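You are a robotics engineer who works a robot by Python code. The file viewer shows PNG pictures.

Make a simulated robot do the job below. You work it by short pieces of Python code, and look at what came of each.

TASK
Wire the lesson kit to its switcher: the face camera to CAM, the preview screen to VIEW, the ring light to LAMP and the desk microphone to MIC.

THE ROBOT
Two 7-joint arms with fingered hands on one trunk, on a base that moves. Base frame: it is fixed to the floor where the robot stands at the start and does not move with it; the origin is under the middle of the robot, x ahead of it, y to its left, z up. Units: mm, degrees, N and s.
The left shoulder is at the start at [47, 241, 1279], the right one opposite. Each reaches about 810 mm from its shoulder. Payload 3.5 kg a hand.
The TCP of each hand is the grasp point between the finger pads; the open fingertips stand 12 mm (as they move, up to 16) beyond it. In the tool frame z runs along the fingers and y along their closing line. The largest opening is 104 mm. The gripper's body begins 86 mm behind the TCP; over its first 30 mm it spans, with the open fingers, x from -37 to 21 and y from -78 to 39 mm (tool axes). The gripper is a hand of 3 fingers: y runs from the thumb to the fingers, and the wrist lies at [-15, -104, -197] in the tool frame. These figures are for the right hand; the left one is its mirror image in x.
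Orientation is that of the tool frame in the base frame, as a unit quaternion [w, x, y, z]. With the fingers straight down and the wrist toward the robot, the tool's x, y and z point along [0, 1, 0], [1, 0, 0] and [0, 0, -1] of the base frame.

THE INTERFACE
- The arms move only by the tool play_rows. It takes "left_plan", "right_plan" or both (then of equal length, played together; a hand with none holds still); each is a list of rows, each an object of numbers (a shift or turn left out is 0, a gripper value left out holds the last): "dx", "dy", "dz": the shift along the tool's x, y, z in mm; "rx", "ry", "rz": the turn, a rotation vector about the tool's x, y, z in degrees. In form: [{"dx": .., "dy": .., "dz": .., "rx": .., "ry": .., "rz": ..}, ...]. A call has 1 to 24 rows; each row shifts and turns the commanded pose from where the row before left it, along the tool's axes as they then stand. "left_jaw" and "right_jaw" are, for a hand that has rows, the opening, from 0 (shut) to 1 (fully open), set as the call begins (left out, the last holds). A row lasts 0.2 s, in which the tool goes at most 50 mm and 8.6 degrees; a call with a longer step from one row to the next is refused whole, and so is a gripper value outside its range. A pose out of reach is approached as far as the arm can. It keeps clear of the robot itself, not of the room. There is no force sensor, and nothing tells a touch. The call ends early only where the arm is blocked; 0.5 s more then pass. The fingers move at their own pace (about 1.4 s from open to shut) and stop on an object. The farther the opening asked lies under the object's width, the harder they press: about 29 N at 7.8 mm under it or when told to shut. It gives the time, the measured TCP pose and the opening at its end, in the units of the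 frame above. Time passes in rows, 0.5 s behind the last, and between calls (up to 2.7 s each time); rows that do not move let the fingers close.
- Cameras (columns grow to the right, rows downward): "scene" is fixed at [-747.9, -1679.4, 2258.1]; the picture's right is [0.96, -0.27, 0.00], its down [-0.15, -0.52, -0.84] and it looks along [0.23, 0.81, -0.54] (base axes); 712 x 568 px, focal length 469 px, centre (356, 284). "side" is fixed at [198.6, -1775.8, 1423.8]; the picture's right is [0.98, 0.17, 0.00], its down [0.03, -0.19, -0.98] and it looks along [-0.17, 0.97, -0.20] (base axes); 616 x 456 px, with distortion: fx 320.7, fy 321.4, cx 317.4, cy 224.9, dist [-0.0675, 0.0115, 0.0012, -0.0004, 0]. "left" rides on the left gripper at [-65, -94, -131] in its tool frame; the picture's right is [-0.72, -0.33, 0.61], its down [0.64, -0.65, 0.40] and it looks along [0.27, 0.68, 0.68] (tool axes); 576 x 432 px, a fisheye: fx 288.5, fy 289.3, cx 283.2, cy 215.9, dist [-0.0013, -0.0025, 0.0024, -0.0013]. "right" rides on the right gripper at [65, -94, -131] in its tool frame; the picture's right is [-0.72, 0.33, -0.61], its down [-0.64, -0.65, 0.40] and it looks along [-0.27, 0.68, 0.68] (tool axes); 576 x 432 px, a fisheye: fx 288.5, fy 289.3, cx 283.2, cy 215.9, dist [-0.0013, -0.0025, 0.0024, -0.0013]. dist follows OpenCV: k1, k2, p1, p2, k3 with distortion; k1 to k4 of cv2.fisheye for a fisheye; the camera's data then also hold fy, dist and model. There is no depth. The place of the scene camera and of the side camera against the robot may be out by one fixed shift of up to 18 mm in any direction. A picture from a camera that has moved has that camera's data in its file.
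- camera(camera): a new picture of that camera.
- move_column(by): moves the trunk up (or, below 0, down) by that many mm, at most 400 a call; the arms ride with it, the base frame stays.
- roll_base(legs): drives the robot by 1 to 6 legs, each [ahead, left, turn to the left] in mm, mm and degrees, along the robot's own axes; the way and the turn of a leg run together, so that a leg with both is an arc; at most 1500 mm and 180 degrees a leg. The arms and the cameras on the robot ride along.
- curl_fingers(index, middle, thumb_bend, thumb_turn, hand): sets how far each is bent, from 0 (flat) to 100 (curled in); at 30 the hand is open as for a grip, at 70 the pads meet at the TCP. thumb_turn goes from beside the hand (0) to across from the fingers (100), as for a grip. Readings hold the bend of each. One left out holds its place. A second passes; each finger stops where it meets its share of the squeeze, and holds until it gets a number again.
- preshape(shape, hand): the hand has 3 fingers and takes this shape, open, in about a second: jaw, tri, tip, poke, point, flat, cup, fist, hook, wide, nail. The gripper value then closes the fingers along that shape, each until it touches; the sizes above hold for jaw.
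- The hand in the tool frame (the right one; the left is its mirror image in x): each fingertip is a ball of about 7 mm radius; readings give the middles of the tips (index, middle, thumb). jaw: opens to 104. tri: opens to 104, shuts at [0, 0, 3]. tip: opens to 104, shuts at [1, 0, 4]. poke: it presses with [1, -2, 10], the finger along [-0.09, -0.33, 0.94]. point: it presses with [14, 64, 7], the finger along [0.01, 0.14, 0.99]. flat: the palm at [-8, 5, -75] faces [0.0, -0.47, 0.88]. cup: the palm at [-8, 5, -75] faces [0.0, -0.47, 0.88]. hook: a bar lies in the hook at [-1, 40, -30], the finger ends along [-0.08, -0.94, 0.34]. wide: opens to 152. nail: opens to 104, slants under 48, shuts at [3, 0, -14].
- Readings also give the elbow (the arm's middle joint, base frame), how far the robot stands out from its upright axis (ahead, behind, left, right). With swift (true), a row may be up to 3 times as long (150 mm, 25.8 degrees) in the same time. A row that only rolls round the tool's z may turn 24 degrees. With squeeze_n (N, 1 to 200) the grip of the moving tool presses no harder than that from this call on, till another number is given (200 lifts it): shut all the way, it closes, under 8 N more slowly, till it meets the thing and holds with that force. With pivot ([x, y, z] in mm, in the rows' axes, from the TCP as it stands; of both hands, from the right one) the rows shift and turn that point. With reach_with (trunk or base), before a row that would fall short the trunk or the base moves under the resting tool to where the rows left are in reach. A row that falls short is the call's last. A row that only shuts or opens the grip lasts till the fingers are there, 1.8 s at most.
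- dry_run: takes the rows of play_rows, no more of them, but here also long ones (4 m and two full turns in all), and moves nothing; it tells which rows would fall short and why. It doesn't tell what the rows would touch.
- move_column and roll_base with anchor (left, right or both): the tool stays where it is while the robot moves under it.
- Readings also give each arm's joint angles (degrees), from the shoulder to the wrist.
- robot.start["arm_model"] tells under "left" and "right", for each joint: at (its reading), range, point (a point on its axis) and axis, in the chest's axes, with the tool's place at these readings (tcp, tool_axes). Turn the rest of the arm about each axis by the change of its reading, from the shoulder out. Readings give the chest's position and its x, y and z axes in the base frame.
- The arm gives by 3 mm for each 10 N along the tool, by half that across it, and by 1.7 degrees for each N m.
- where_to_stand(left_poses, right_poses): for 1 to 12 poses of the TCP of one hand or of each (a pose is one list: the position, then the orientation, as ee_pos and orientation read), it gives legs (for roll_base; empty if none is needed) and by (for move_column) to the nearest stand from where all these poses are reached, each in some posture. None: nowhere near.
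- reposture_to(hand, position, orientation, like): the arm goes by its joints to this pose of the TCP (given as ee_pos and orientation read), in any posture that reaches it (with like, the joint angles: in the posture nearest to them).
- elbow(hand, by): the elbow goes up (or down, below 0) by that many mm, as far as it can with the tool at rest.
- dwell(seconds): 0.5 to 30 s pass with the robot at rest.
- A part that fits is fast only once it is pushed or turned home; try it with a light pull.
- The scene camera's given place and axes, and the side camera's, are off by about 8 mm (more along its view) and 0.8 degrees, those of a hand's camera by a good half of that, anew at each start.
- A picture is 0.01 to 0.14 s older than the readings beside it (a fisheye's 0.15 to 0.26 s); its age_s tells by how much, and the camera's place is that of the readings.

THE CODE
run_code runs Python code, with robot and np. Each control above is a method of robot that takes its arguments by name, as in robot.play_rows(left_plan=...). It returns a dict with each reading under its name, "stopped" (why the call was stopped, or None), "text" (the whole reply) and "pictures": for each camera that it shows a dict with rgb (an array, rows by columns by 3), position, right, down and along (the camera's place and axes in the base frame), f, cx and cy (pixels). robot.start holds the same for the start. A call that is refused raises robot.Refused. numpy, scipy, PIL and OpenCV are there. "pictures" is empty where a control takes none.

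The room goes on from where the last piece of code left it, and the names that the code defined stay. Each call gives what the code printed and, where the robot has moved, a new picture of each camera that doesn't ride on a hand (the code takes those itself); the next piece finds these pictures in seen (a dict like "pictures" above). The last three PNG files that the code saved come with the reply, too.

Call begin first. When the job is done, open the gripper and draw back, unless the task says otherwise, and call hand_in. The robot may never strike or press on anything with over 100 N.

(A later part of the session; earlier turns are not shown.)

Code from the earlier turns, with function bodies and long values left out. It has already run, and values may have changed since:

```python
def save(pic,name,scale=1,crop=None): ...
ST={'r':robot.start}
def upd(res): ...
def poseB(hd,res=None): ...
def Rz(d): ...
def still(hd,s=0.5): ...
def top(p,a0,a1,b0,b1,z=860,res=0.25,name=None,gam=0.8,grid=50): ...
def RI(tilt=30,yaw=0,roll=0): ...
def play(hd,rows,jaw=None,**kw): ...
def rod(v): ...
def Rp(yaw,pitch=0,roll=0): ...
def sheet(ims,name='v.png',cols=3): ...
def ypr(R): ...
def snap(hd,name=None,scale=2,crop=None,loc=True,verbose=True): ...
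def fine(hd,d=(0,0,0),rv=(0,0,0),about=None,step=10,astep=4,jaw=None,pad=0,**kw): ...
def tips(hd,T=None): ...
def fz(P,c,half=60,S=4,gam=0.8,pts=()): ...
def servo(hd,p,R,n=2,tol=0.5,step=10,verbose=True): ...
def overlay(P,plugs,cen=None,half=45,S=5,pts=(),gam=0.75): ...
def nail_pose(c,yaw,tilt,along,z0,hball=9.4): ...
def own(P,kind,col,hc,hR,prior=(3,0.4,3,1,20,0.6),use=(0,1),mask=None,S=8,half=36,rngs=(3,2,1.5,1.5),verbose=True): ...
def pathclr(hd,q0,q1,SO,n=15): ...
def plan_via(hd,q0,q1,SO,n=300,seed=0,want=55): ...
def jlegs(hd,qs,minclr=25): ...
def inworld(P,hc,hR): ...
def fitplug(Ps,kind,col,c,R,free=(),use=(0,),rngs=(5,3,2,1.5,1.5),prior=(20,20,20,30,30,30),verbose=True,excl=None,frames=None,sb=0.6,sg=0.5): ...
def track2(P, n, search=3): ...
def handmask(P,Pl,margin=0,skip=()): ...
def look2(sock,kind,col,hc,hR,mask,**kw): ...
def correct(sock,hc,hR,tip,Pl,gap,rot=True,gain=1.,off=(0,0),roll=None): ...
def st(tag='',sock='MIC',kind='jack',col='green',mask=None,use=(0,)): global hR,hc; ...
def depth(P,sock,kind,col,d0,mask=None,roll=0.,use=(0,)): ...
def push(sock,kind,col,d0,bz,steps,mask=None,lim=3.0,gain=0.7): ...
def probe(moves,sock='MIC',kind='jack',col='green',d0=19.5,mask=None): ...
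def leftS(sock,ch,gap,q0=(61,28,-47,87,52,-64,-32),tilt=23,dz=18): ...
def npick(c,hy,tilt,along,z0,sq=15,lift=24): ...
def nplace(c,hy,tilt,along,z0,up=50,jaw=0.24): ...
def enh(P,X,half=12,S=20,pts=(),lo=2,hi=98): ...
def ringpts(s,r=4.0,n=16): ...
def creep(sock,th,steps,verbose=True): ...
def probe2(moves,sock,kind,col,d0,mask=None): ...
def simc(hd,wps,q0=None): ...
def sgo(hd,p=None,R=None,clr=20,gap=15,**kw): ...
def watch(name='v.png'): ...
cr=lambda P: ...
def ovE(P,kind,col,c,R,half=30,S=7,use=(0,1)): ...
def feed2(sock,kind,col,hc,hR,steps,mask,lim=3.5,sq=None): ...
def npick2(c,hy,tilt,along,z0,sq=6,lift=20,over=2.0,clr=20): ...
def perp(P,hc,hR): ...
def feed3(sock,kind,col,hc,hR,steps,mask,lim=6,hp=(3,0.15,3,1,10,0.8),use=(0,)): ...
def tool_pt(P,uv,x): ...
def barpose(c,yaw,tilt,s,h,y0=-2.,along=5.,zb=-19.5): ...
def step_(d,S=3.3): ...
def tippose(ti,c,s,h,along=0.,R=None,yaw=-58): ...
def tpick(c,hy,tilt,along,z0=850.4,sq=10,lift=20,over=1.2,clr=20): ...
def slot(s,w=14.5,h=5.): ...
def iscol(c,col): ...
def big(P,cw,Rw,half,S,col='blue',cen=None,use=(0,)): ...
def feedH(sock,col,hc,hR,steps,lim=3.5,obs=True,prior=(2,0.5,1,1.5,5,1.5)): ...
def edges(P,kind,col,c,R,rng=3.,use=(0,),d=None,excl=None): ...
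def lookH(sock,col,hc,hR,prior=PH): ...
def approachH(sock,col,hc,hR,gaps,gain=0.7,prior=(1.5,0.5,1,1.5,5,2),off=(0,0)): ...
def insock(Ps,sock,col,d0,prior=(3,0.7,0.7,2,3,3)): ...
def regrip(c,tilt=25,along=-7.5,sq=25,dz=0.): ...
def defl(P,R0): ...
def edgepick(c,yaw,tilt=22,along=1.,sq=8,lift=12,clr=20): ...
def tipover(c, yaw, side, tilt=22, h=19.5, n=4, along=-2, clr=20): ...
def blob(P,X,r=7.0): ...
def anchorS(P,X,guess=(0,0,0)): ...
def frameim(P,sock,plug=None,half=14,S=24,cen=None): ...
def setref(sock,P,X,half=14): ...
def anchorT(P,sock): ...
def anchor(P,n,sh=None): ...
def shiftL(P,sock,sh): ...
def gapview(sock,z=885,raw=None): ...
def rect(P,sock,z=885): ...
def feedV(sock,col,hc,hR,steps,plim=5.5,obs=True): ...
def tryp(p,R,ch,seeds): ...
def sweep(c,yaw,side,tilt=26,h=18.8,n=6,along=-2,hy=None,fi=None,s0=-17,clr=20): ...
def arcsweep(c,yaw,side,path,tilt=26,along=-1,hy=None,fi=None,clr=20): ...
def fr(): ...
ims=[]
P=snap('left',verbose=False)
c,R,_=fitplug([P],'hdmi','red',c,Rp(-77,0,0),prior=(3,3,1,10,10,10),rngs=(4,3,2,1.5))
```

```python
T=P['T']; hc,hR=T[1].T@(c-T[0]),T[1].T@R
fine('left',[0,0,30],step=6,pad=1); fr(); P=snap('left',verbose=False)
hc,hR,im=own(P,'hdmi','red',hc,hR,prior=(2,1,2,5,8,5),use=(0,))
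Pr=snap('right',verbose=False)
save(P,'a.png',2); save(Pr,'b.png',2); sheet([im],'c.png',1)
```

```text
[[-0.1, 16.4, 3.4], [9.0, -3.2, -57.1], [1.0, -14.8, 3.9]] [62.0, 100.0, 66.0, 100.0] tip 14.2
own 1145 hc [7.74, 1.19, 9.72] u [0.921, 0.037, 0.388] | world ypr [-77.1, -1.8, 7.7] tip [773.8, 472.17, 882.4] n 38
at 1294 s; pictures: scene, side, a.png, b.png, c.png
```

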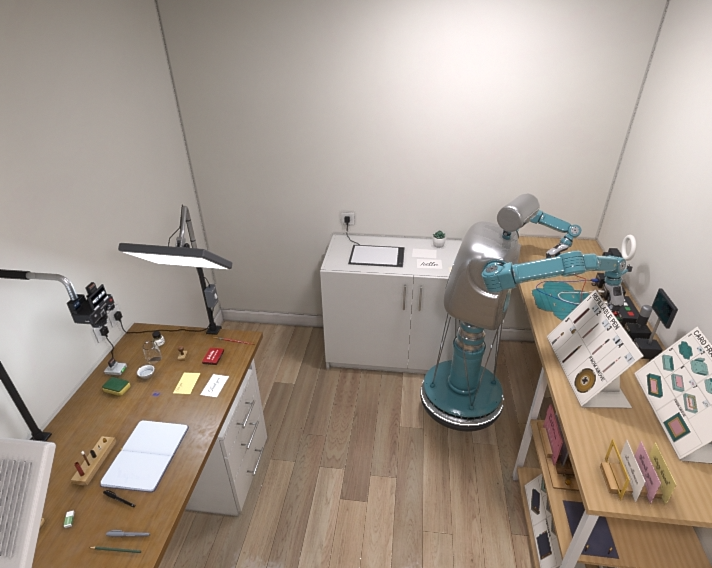

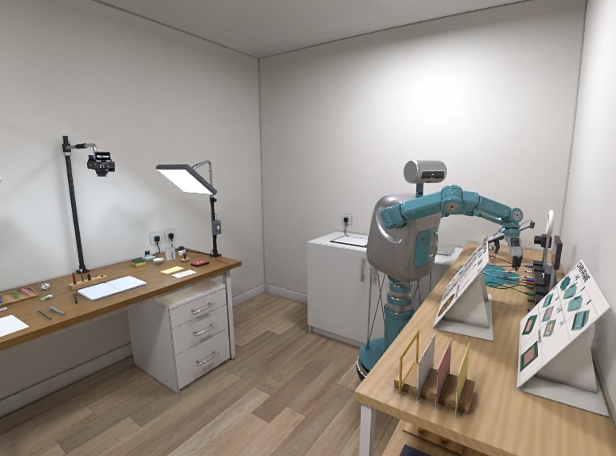

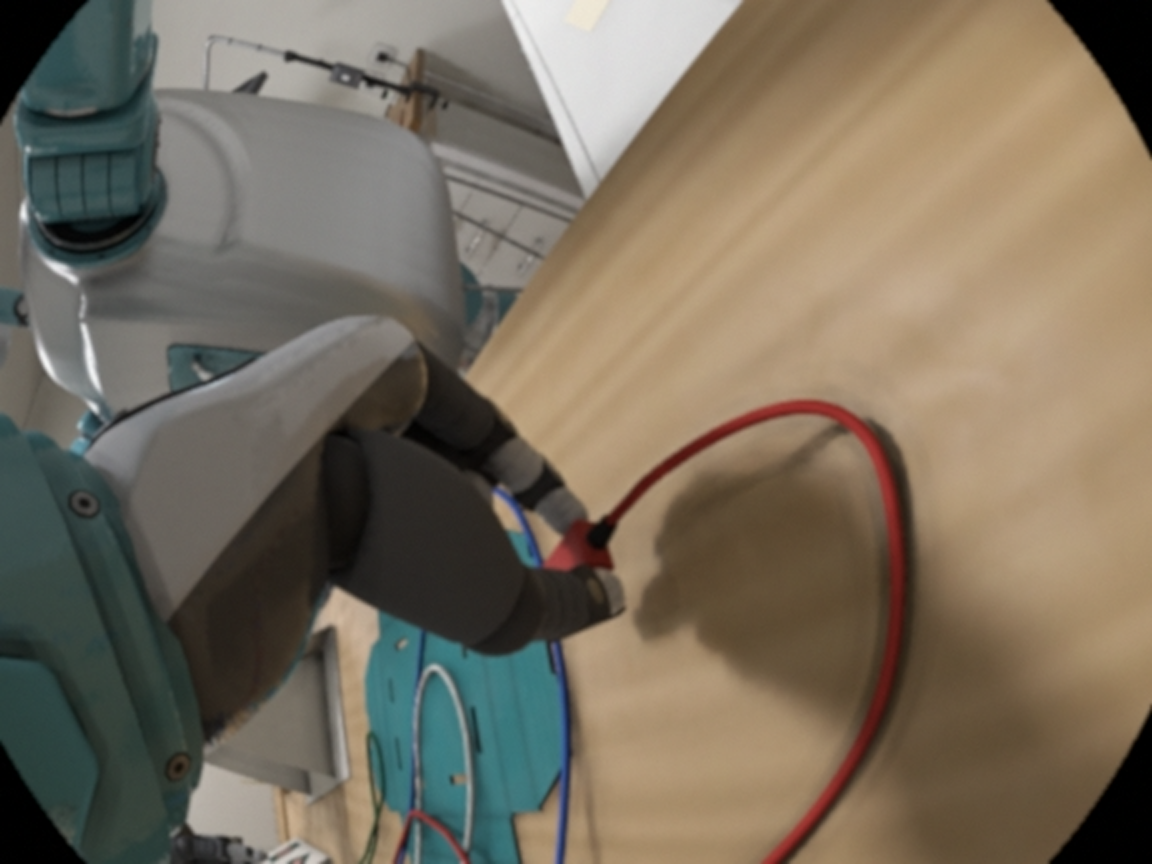

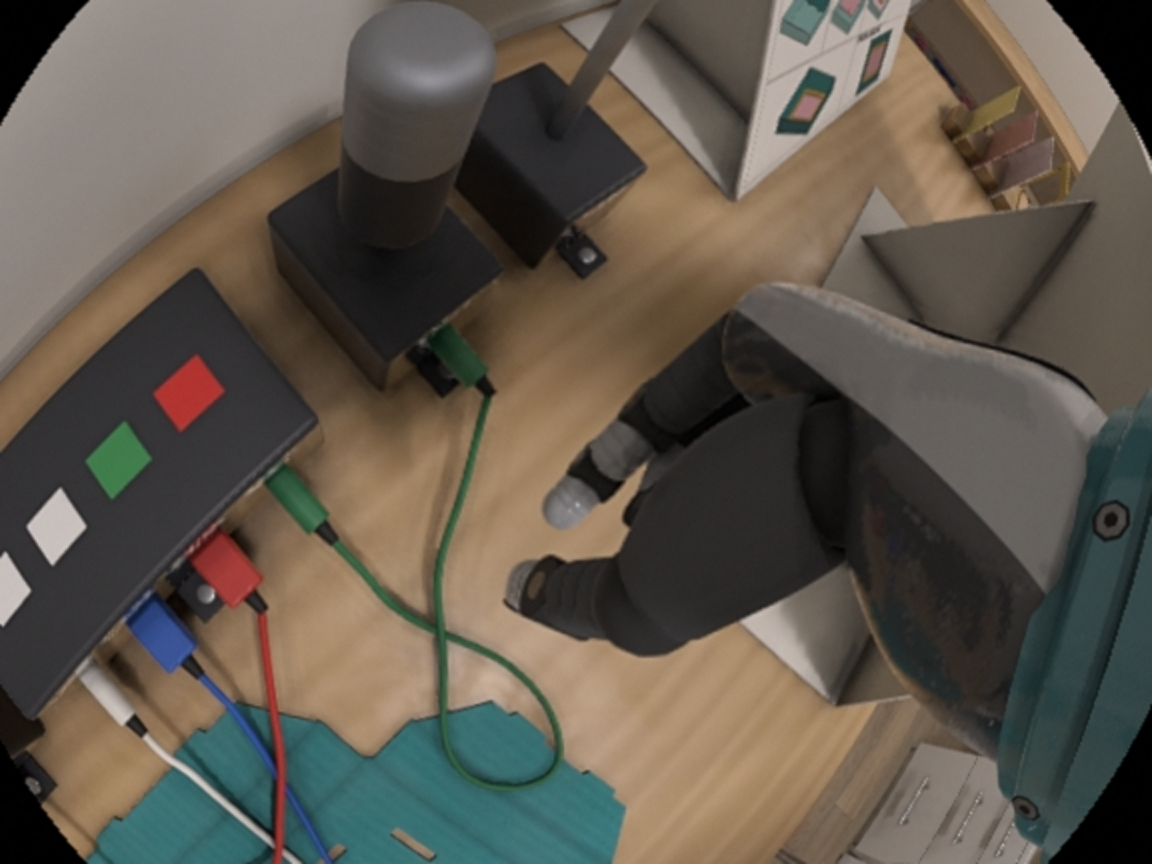

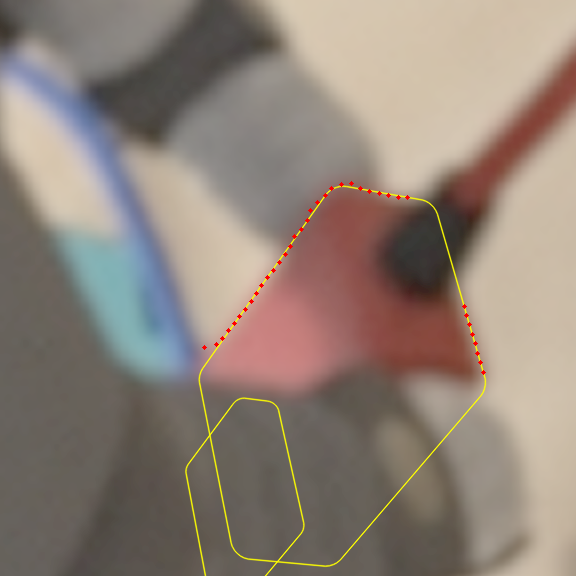

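```python
p0,R0=poseB('left'); u=Rz(-76)@[1,0,0]
for dz,ro,da in ((50,-30,0),(50,-40,0),(50,-40,-40),(80,-45,-60)):
    R1=rod(u*ro)@R0; print(dz,ro,da,simc('left',[(p0+[da,0,dz],R0),(p0+[da,0,dz],R1)]))
```

```text
50 -30 0 (11.764595172268084, (103, 'camhead', 2), np.float64(443.41137741364423), array([ 119.3,   61.6, -146. ,   67.5,  158.7, -114. , -160.2]))
50 -40 0 (36.73110268533301, (102, 'camhead', 3), np.float64(443.41137741364423), array([ 116.7,   61.5, -146. ,   68.1,  162.7, -114. , -156.7]))
50 -40 -40 (22.05759708154795, (115, 'camhead', 2), np.float64(447.46629856709535), array([ 118.5,   66.7, -146. ,   75.5,  160.1, -114. , -154.6]))
80 -45 -60 (34.29266756877584, (97, 'table', 0), np.float64(445.15068219091734), array([ 124.3,   72.4, -146. ,   83.4,  161.6, -114. , -145.2]))
at 1294 s; pictures: none, as the robot has not moved
```

```python
t1=top(P,590,990,-100,660,z=853,res=0.8); t2=top(Pr,590,990,-200,400,z=853,res=0.8)
sheet([t1,t2],'a.png',2)
for tgt,yw in (((720,25),-80),((720,25),-60),((740,20),-45)):
    print(tgt,yw,simc('left',[(np.r_[730,450,930],RI(21,-80)),(np.r_[tgt[0],tgt[1]+120,920],RI(21,-80)),(np.r_[tgt,862],RI(21,yw))]))
```

```text
(720, 25) -80 (0.0008941630810604579, (60, 'board1_0', 10), np.float64(25.504532873095513), array([  84.8,   13.3,  -88.7,   82.4,  114.9,  -68.1, -102.9]))
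(720, 25) -60 (0.0008941630810604579, (51, 'board1_0', 10), np.float64(61.4713608963969), array([ 85.6,  19.4, -91.6,  95.1, 104.5, -52.1, -77.7]))
(740, 20) -45 (0.005504859893287338, (40, 'board1_0', 10), np.float64(70.93381970895098), array([ 87.3,  20.9, -94.2,  98.3,  93.6, -44. , -57.4]))
at 1294 s; pictures: a.png
```

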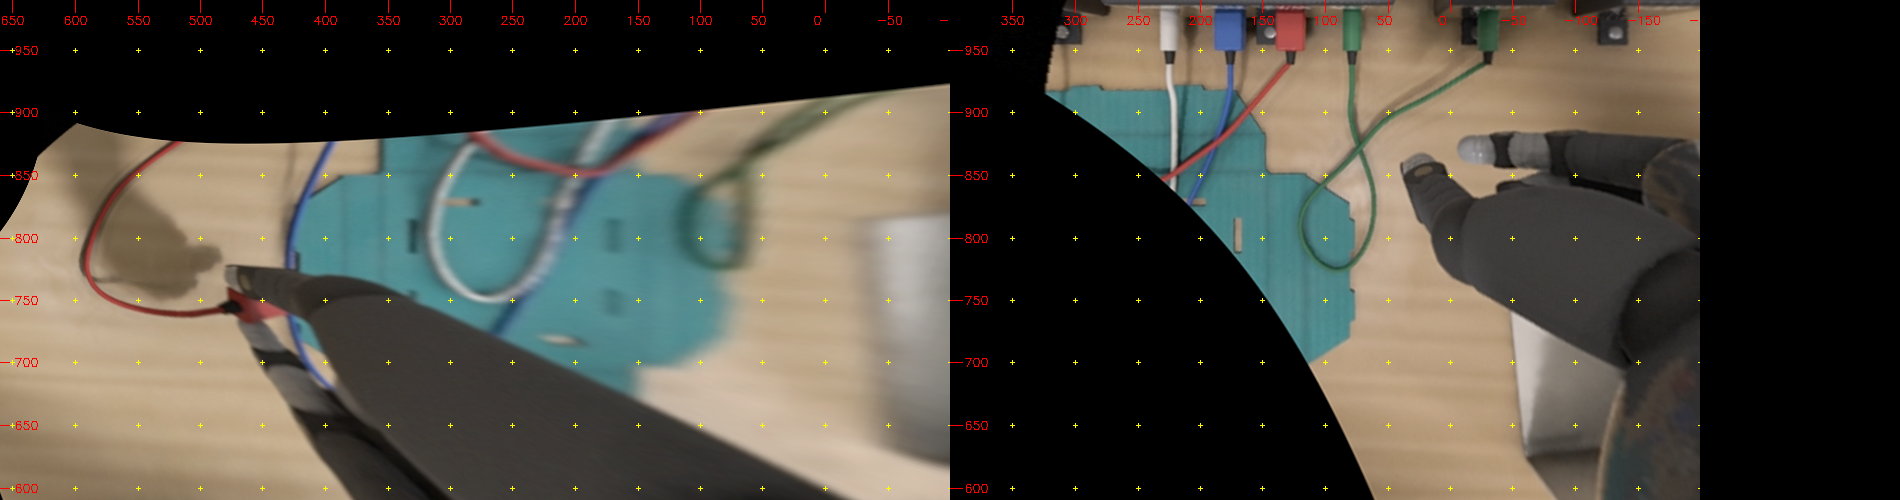

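```python
ims=[]
for pt,yw in (((745,450,915),-85),((720,330,915),-85),((705,200,912),-80)):
    sgo('left',np.array(pt,float),RI(21,yw),step=12,astep=3); P=snap('left',verbose=False); fr()
    hc,hR,im=own(P,'hdmi','red',hc,hR,prior=(2,1,2,5,8,5),use=(0,)); ims.append(np.asarray(P['rgb']))
    if ST['r']['left_width']<10: break
sheet(ims,'a.png',3)
```

```text
[[0.8, 14.6, 3.0], [9.0, -2.9, -55.1], [1.0, -14.8, 3.9]] [63.0, 99.0, 65.0, 100.0] tip 16.0
own 1147 hc [8.08, 1.13, 9.62] u [0.916, 0.062, 0.397] | world ypr [-88.6, -2.5, 7.0] tip [743.15, 414.76, 906.42] n 42
[[0.8, 14.6, 3.0], [9.0, -2.9, -55.1], [1.0, -14.8, 3.9]] [63.0, 99.0, 65.0, 100.0] tip 16.0
own 1148 hc [8.12, 1.15, 9.61] u [0.914, 0.085, 0.398] | world ypr [-89.9, -2.7, 6.0] tip [720.62, 297.02, 909.52] n 39
[[0.8, 14.6, 3.0], [9.0, -2.9, -55.1], [1.0, -14.8, 3.9]] [63.0, 99.0, 65.0, 100.0] tip 16.0
own 1149 hc [7.81, 1.13, 9.87] u [0.899, 0.086, 0.43] | world ypr [-84.7, -3.9, 6.3] tip [708.72, 165.57, 903.52] n 38
at 1301 s; pictures: scene, side, a.png
```

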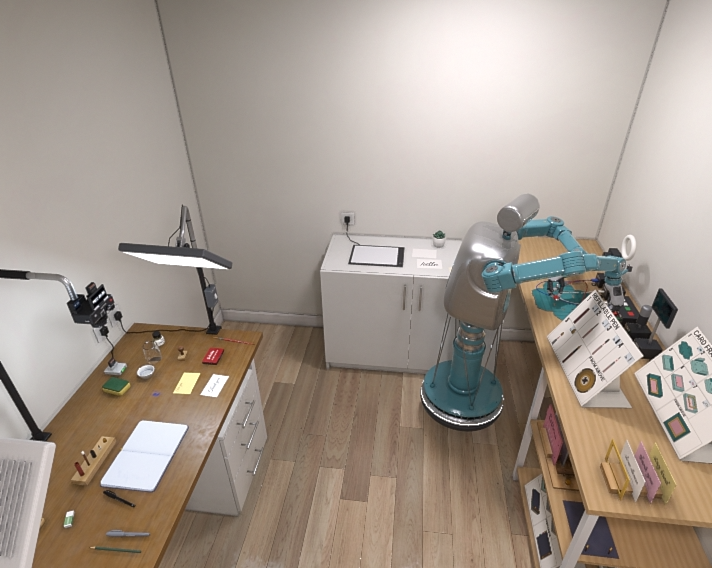

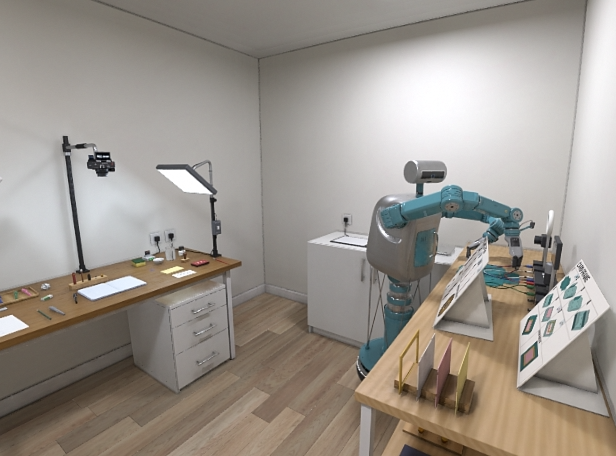

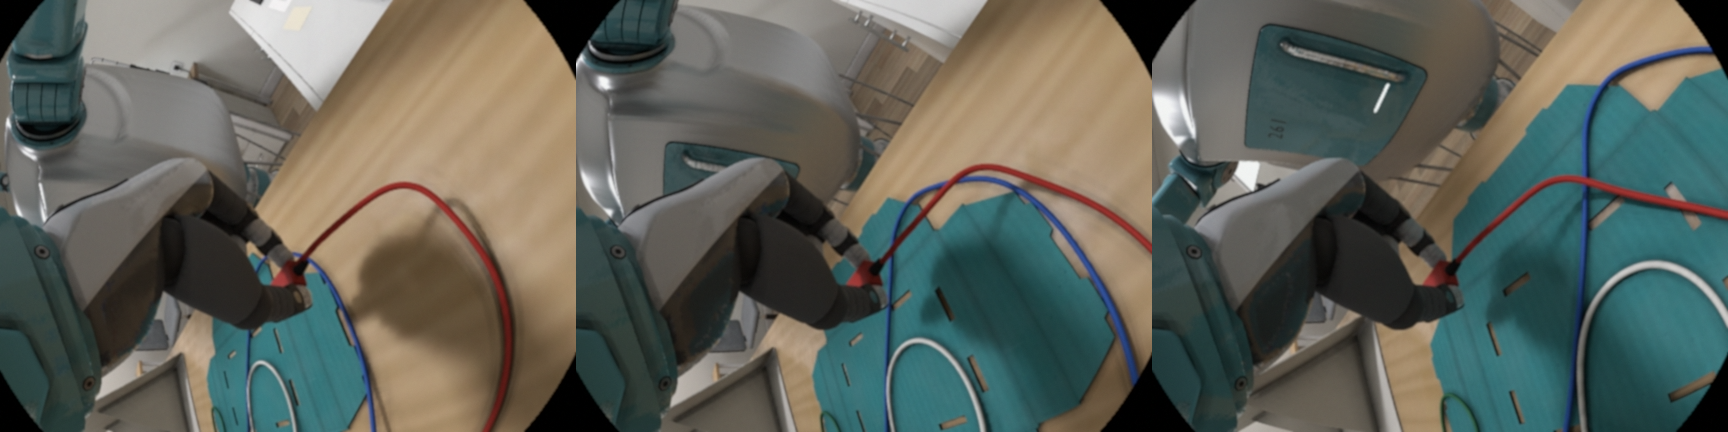

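```python
def tool_at(cw,Rw,hc,hR):
    Rt=Rw@hR.T; return np.array(cw,float)-Rt@hc,Rt
sgo('left',np.array([705,100,900.]),RI(21,-72),step=12,astep=3)
P=snap('left',verbose=False); hc,hR,im=own(P,'hdmi','red',hc,hR,prior=(2,1,2,5,8,5),use=(0,))
p_,R_=tool_at([715,36,862],Rp(-72,0,0),hc,hR); print(p_,ypr(R_@RI(21,0).T),simc('left',[(p_,R_)]))
sgo('left',p_,R_,step=8,astep=3); P=snap('left',verbose=False); fr()
hc,hR,im=own(P,'hdmi','red',hc,hR,prior=(2,1,2,5,8,5),use=(0,)); print(tips('left',P['T']).round(1),inworld(P,hc,hR)[0])
Pr=snap('right',verbose=False)
save(P,'a.png',2); save(Pr,'b.png',1); sheet([im],'c.png',1)
```

```text
own 1150 hc [7.92, 1.09, 9.81] u [0.905, 0.069, 0.419] | world ypr [-76.0, -3.9, 7.2] tip [711.68, 65.66, 892.4] n 29
[712.5  47.1 867.5] [-67.6, 3.3, -7.5] (0.0007710179262605047, (80, 'board1_0', 10), np.float64(71.47003100288813), array([ 82.5,  24.5, -89.1,  94.5, 117.5, -55.6, -96.2]))
[[0.8, 14.6, 3.0], [9.0, -2.9, -55.1], [1.0, -14.8, 3.9]] [63.0, 99.0, 65.0, 100.0] tip 16.0
own 1151 hc [7.92, 1.17, 9.87] u [0.901, 0.035, 0.433] | world ypr [-70.2, -1.1, 0.3] tip [722.82, 14.24, 861.34] n 35
[[699.3  40.4 866.8]
 [715.9  64.8 920.5]
 [726.5  50.8 862.4]] [714.8  36.6 861.8]
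at 1305 s; pictures: scene, side, a.png, b.png, c.png
```

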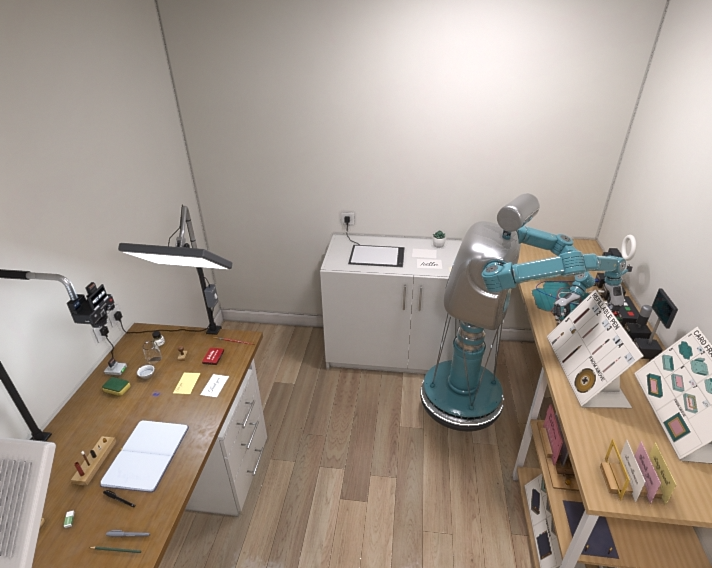

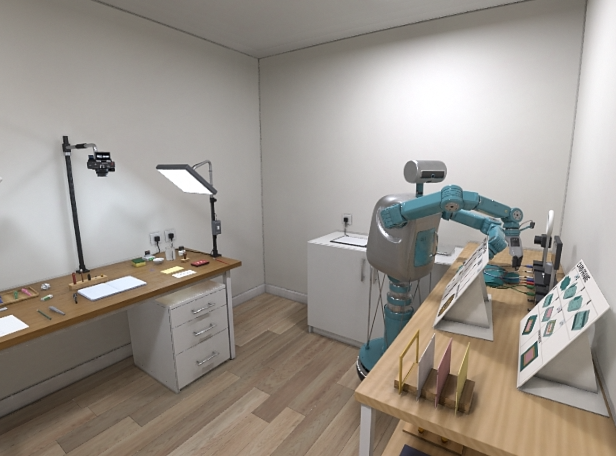

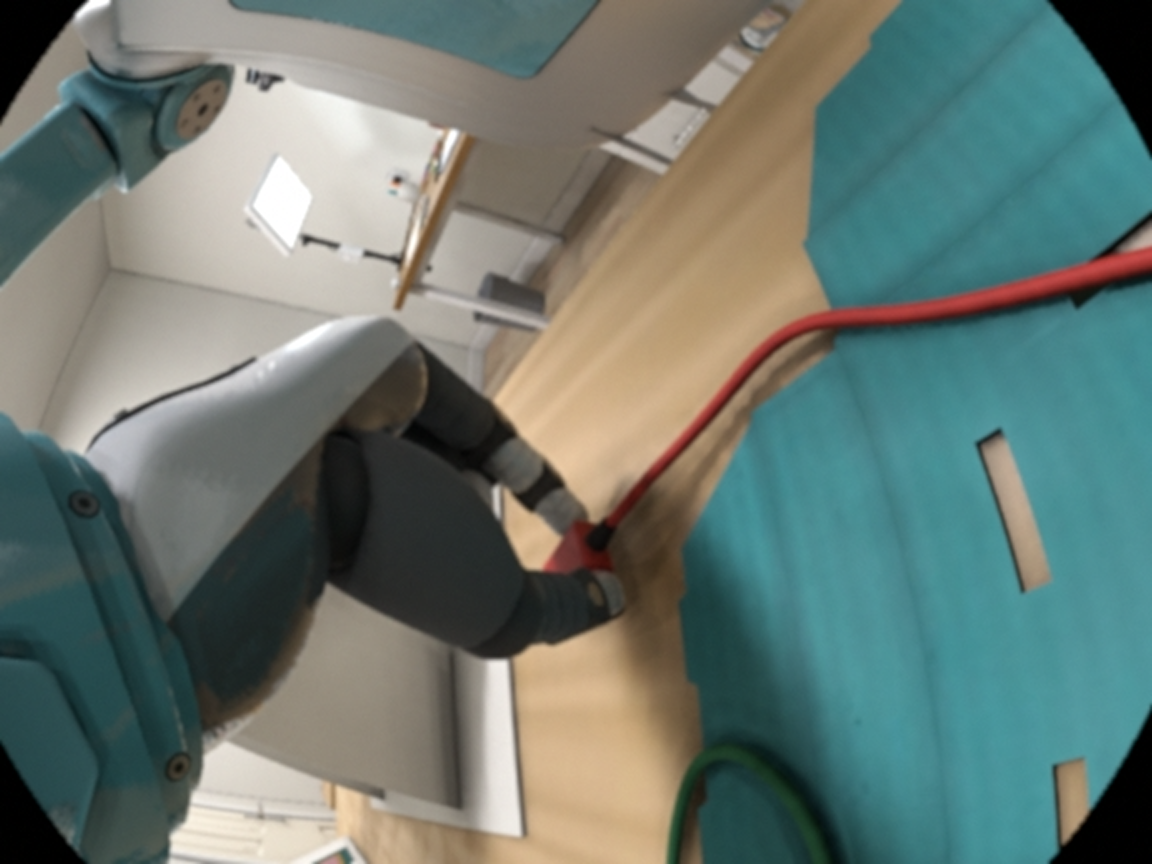

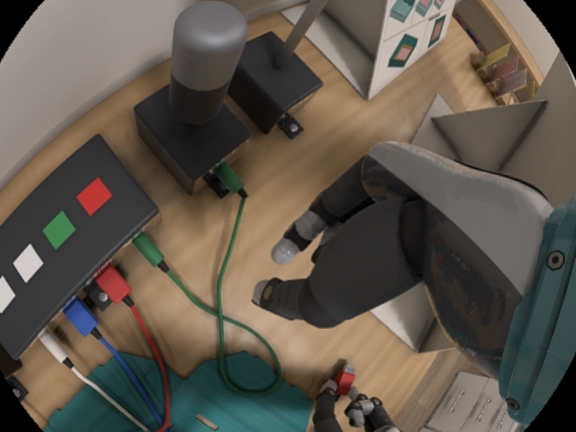

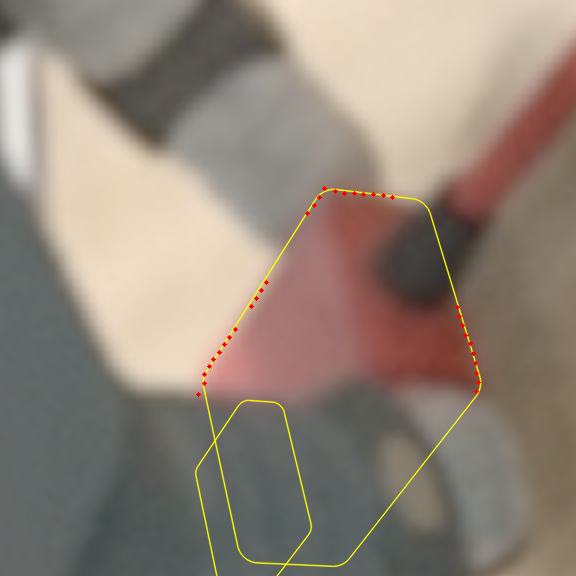

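```python
fine('left',[0,0,-4.6],[0,0,0],step=2,pad=1); P=snap('left',verbose=False); cw,Rw=inworld(P,hc,hR); print(cw,tips('left',P['T']).round(1).tolist())
play('left',[{}],jaw=0.225); still('left'); fr(); ims=[]
P=snap('left',verbose=False); P['ex']=None
c,R,_=fitplug([P],'hdmi','red',[cw[0],cw[1],855.8],Rp(-71,0,0),prior=(5,5,1,20,20,20),rngs=(4,3,2,1.5)); ims.append(big(P,c,R,45,6,'red')); ims.append(fz(P,c,half=45,S=6))
Pr=snap('right',verbose=False); ims.append(overlay(Pr,[('hdmi',c,R)],half=27,S=10))
sheet(ims,'a.png',3)
```

```text
[714.9  36.8 859.3] [[699.5, 40.6, 864.3], [716.0, 65.0, 918.0], [726.8, 50.5, 861.1]]
[[-1.0, 18.7, 4.0], [9.0, -2.9, -55.1], [1.2, -19.6, 3.4]] [61.0, 99.0, 61.0, 100.0] tip 22.6
hdmi red c [713.77, 36.94, 855.93] ypr [-76.5, 0.0, 10.1] n [40] med px 0.08 sd [0.56, 1.53, 0.89, 1.61, 0.73, 1.08] {} bias [0.1]
at 1308 s; pictures: scene, side, a.png
```

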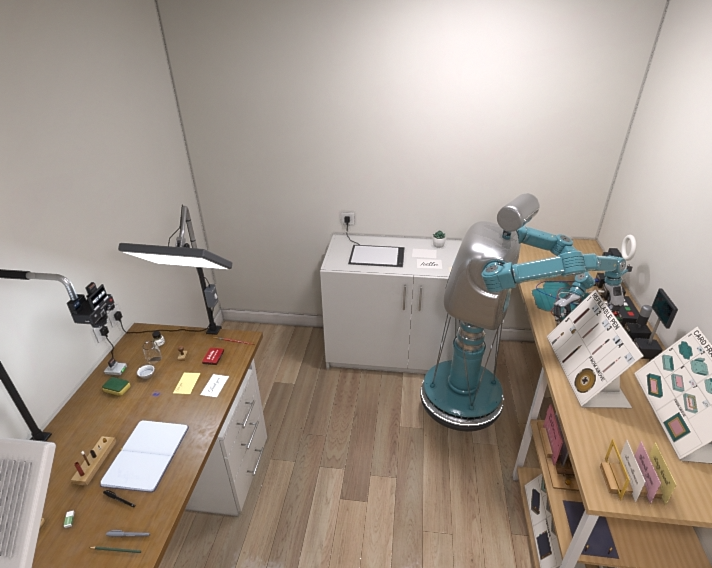

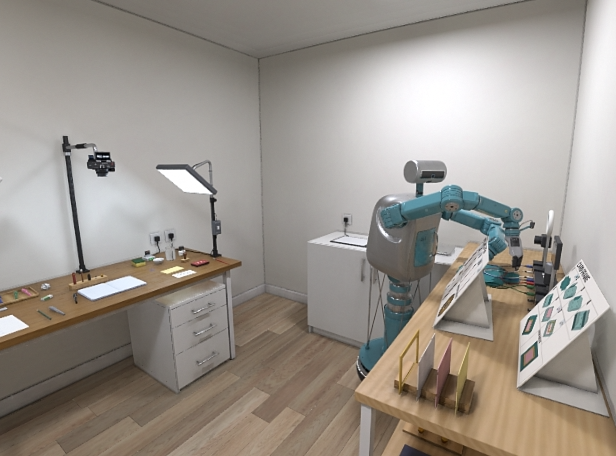

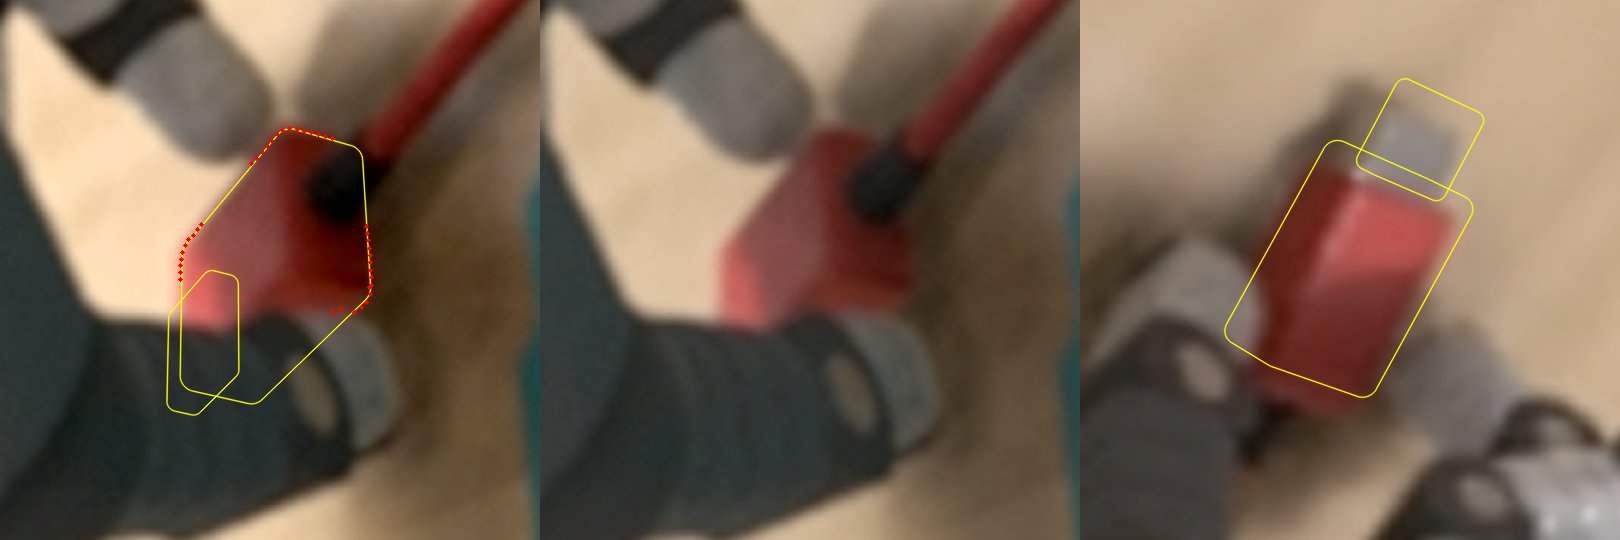

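```python
off=poseB('left')[0]-P['T'][0]; mid=tips('left',P['T'])[[0,2]].mean(0)
fine('left',Rz(-72)@[1.5,0,0]+[0,0,-4.3],Rz(-70)@[6,0,0]+np.array([0,0,-3]),about=mid+off,step=2,astep=2,pad=1)
P=snap('left',verbose=False); P['ex']=None
c,R,_=fitplug([P],'hdmi','red',c,R,prior=(3,3,1,20,20,20),rngs=(4,3,2,1.5)); ims=[big(P,c,R,45,6,'red')]; print(((tips('left',P['T'])-c)@R).round(1).tolist(),tips('left',P['T'])[:,2].round(1))
p0,R0=poseB('left'); u=Rz(-72)@[1,0,0]
for dz,ro,da in ((30,-30,0),(30,-45,0),(30,-45,-30),(30,-55,-40)):
    R1=rod(u*ro)@R0; print(dz,ro,da,simc('left',[(p0+[da,20,dz],R0),(p0+[da,20,dz],R1)]))
sheet(ims,'a.png',3)
```

```text
hdmi red c [714.67, 37.51, 855.9] ypr [-75.1, -0.3, 10.1] n [49] med px 0.15 sd [0.49, 1.28, 0.86, 1.84, 0.8, 1.03] {} bias [0.2]
[[-6.9, -17.6, 5.7], [-23.8, 14.0, 58.4], [-8.1, 18.5, 0.9]] [858.5 916.  860.1]
30 -30 0 (0.002577598337341577, (88, 'sw', 2), np.float64(70.39375039106031), array([  73.4,   24.2,  -79.4,   78.9,  139.2,  -73. , -111.3]))
30 -45 0 (0.0027481481470622016, (14, 'table', 0), np.float64(70.39375039106031), array([  67.8,   20. ,  -76. ,   66.2,  148.7,  -82.8, -115.5]))
30 -45 -30 (0.0030125463782297935, (14, 'table', 0), np.float64(77.40417232874748), array([  65.5,   23.1,  -76.3,   75.8,  147.6,  -76.8, -113.5]))
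30 -55 -40 (0.002990498741302234, (-9, 'table', 0), np.float64(79.9582648525863), array([  60.9,   21. ,  -74.4,   71. ,  153.1,  -81.2, -115. ]))
at 1309 s; pictures: scene, side, a.png
```

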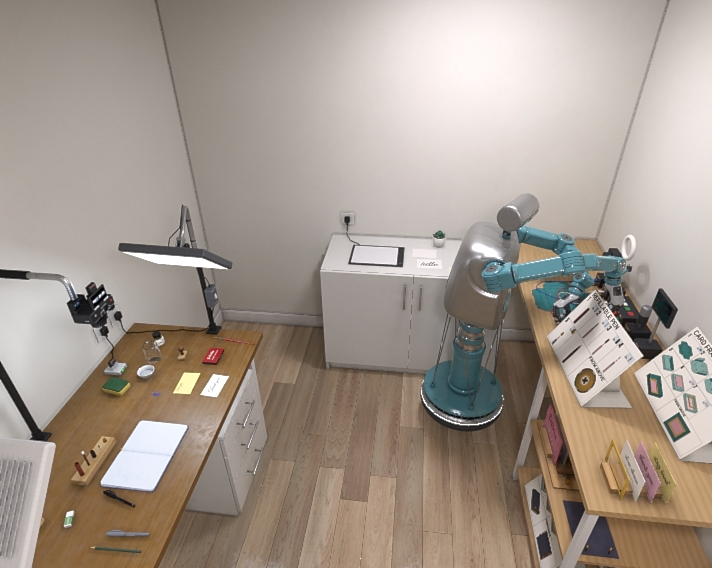

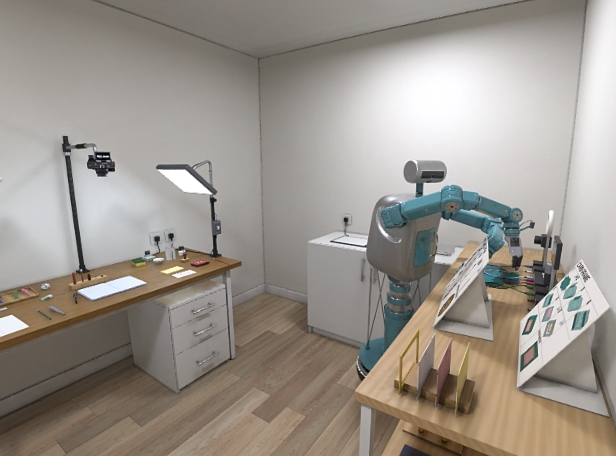

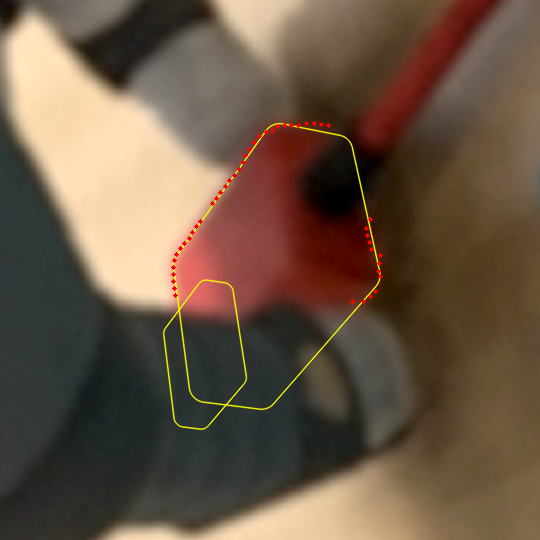

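```python
play('left',[{}],jaw=0.,squeeze_n=10); still('left'); fr()
P=snap('left',verbose=False); T=P['T']; hc,hR=T[1].T@(c-T[0]),T[1].T@R
fine('left',[0,5,20],step=6,pad=1); P=snap('left',verbose=False); fr()
hc,hR,im=own(P,'hdmi','red',hc,hR,prior=(3,2,3,10,10,10),use=(0,),rngs=(4,3,2,1.5)); ims=[np.asarray(P['rgb'])]
if ST['r']['left_width']>12:
    p0,R0=poseB('left'); u=Rz(-73)@[1,0,0]; R1=rod(u*-47)@R0
    sgo('left',p0+[-10,15,40],R0,step=10); sgo('left',p0+[-10,15,40],R1,astep=4,clr=25); upd(robot.dwell(seconds=2)); P=snap('left',verbose=False); fr(); ims.append(np.asarray(P['rgb']))
    sgo('left',p0+[-10,15,40],R0,astep=4,clr=25); sgo('left',p0,R0,step=8); P=snap('left',verbose=False); fr(); ims.append(np.asarray(P['rgb']))
    hc,hR,im=own(P,'hdmi','red',hc,hR,prior=(3,2,3,10,10,10),use=(0,),rngs=(4,3,2,1.5))
sheet(ims,'a.png',3); sheet([im],'b.png')
```

```text
[[1.0, 13.9, 3.4], [8.6, -3.3, -52.5], [1.7, -16.4, 3.0]] [65.0, 97.0, 63.0, 100.0] tip 16.1
[[-0.4, 14.9, 4.1], [7.7, -3.1, -56.0], [0.5, -16.5, 3.7]] [63.0, 99.0, 64.0, 100.0] tip 14.4
own 1158 hc [4.58, 0.74, 10.99] u [0.915, 0.039, 0.402] | world ypr [-73.4, 0.5, 7.6] tip [720.94, 19.2, 870.58] n 37
[[0.1, 14.3, 4.2], [7.7, -3.1, -56.0], [0.4, -17.0, 3.1]] [64.0, 99.0, 63.0, 100.0] tip 16.8
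[[0.1, 14.3, 4.2], [7.7, -3.1, -56.0], [0.4, -17.0, 3.1]] [64.0, 99.0, 63.0, 100.0] tip 16.7
own 1160 hc [5.7, 0.94, 11.48] u [0.915, 0.027, 0.402] | world ypr [-72.8, 0.4, 4.8] tip [721.24, 18.37, 868.98] n 39
at 1323 s; pictures: scene, side, a.png, b.png
```

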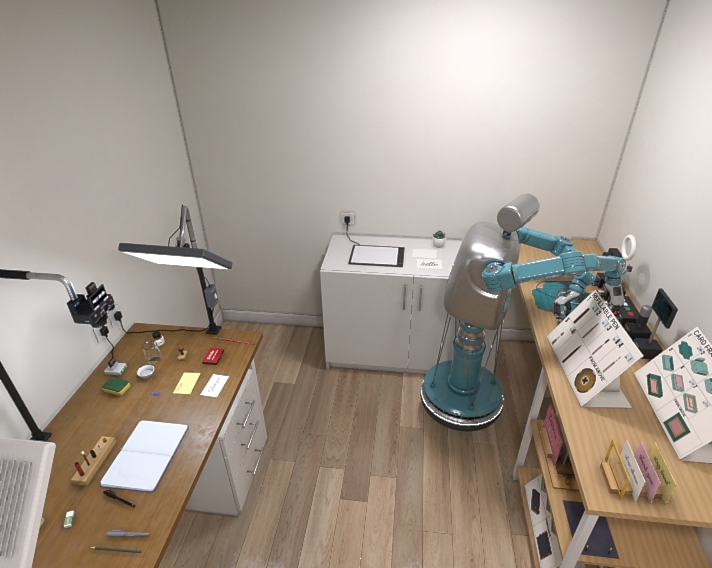

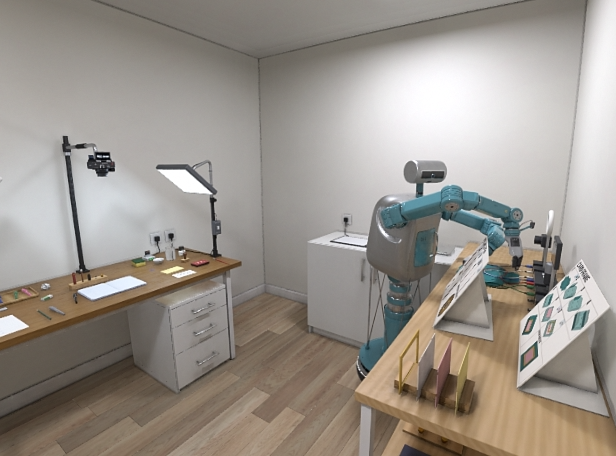

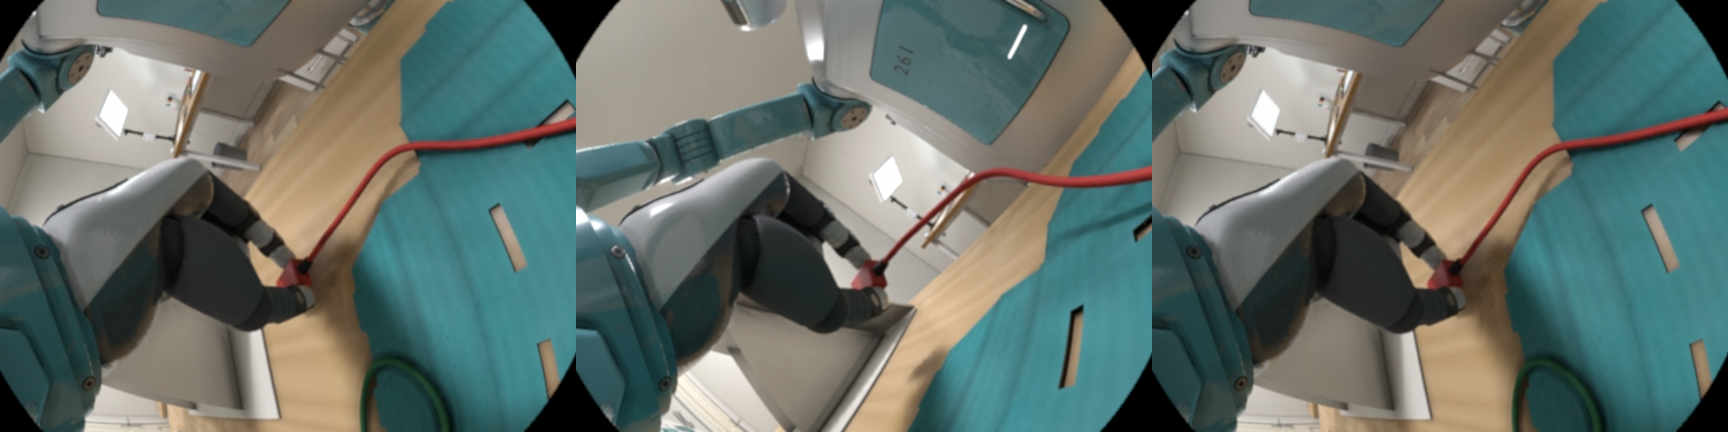

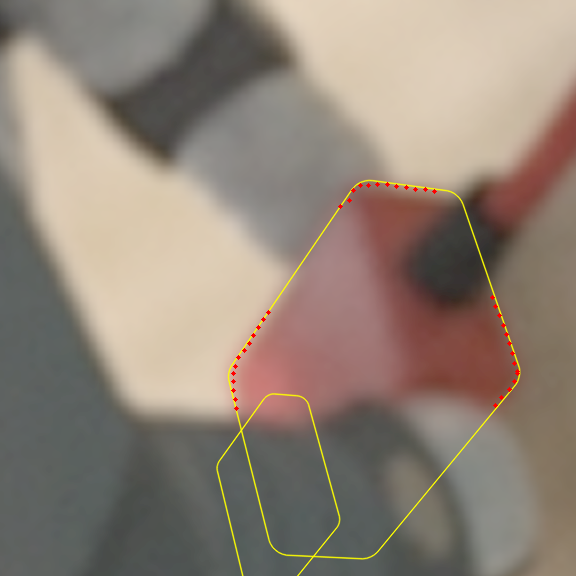

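```python
cw,Rw=inworld(P,hc,hR); print(cw,tips('left',P['T'])[:,2].round(1))
fine('left',[0,-3,856.2-cw[2]],step=4,pad=1); P=snap('left',verbose=False); cw,Rw=inworld(P,hc,hR); print(cw,tips('left',P['T'])[:,2].round(1))
ims=[]
for j in (0.225,0.3):
    play('left',[{}],jaw=j); still('left'); fr(); P=snap('left',verbose=False); P['ex']=None
    c,R,_=fitplug([P],'hdmi','red',[cw[0],cw[1],855.9],Rp(-73,0,2),prior=(5,5,1,20,20,20),rngs=(4,3,2,1.5)); ims.append(big(P,c,R,45,6,'red'))
    if abs(ypr(R)[2])>14: break
Pr=snap('right',verbose=False); ims.append(overlay(Pr,[('hdmi',c,R)],half=27,S=10))
sheet(ims,'a.png',3)
```

```text
[714.2  41.  868.8] [873.6 931.1 873.8]
[714.   36.4 856. ] [860.8 918.3 861. ]
[[-0.4, 19.2, 4.4], [8.0, -5.5, -48.9], [1.9, -18.8, 2.9]] [60.0, 94.0, 61.0, 100.0] tip 22.5
hdmi red c [713.98, 38.38, 855.89] ypr [-76.1, -0.4, 11.5] n [49] med px 0.13 sd [0.51, 1.33, 0.91, 1.88, 0.72, 0.98] {} bias [0.1]
[[-0.3, 23.0, 4.3], [8.8, -4.3, -46.9], [0.1, -23.0, 3.0]] [57.0, 93.0, 58.0, 100.0] tip 30.2
hdmi red c [713.56, 38.03, 855.79] ypr [-75.6, 0.8, 11.1] n [54] med px 0.16 sd [0.5, 1.33, 0.91, 1.88, 0.71, 1.08] {} bias [-0.3]
at 1327 s; pictures: scene, side, a.png
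```

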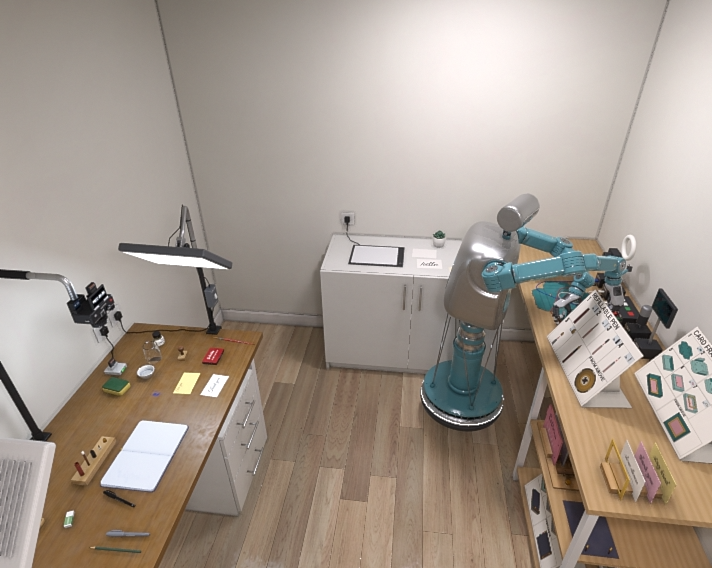

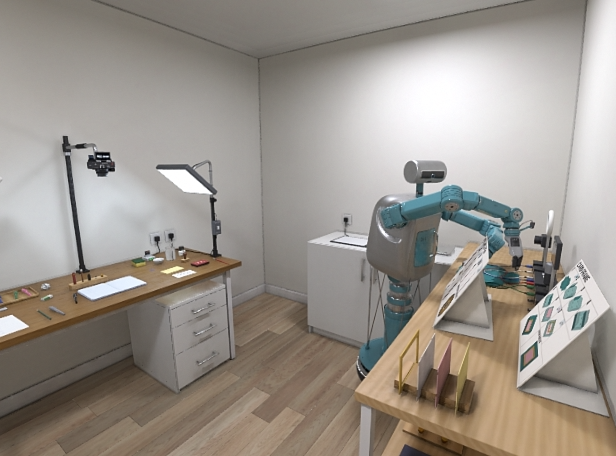

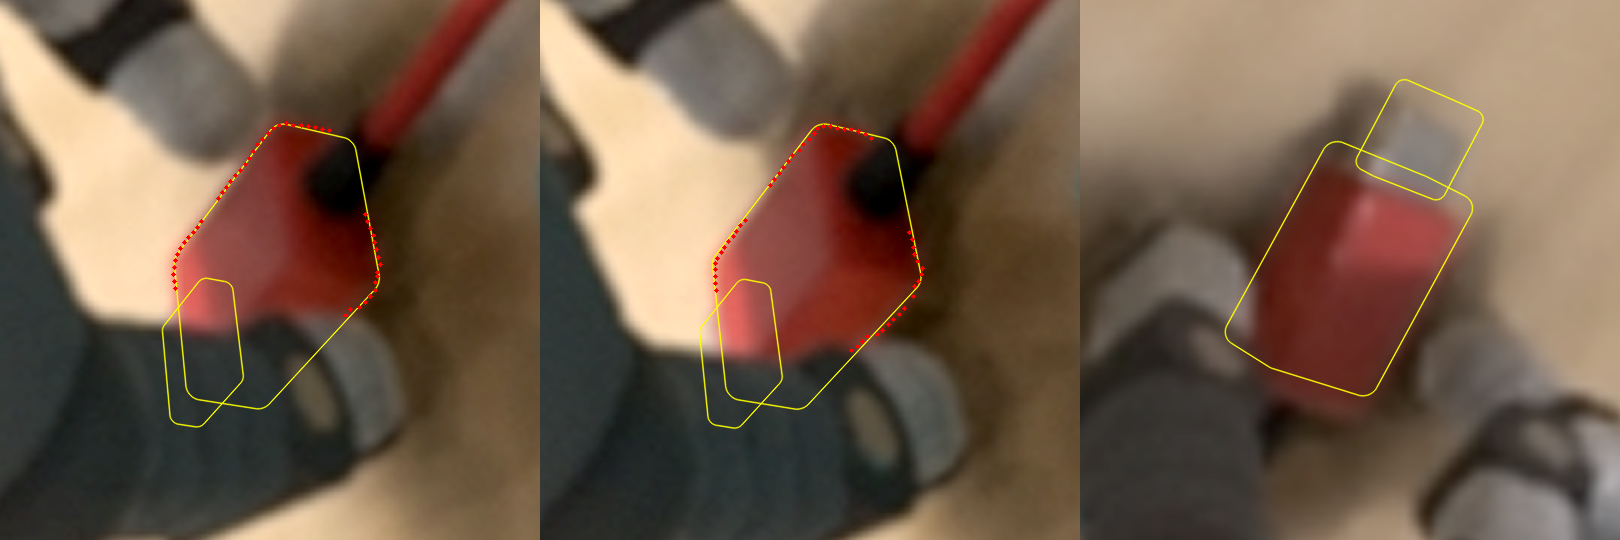

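```python
fine('left',[0,0,40],step=8,pad=1)
upd(robot.preshape(shape='nail',hand='left')); play('left',[{}],jaw=0.3); still('left'); fr()
p_,R_=nail_pose(c,-75.5,25,-8.5,850.3); sgo('left',p_+[0,0,25],R_,step=10); P=servo('left',p_+[0,0,22],R_,n=1); P['ex']=None
c,R,_=fitplug([P],'hdmi','red',[c[0],c[1],857.3],R,prior=(5,5,0.4,20,20,20),rngs=(4,3,2,1.5)); ims=[big(P,c,R,45,6,'red')]
Pr=snap('right',verbose=False); ims.append(overlay(Pr,[('hdmi',c,R)],half=27,S=10)); print(len(P['obs']),len(Pr['obs']))
sheet(ims,'a.png',3); save(P,'b.png',2)
```

```text
[[-1.7, 22.6, -14.0], [8.8, -4.3, -46.9], [-1.0, -23.8, -15.6]] [70.0, 93.0, 50.0, 100.0] nail 31.5
  servo err [-1.61, 0.54, -5.72] [0.32, -0.2, -0.25] 0
  servo err [-0.95, -1.87, 1.27] [-0.23, 0.12, 0.31] 0
hdmi red c [716.09, 41.64, 857.22] ypr [-75.4, 0.8, 12.4] n [67] med px 0.11 sd [0.24, 0.52, 0.39, 1.66, 0.62, 0.96] {} bias [-0.3]
0 3
at 1334 s; pictures: scene, side, a.png, b.png
```

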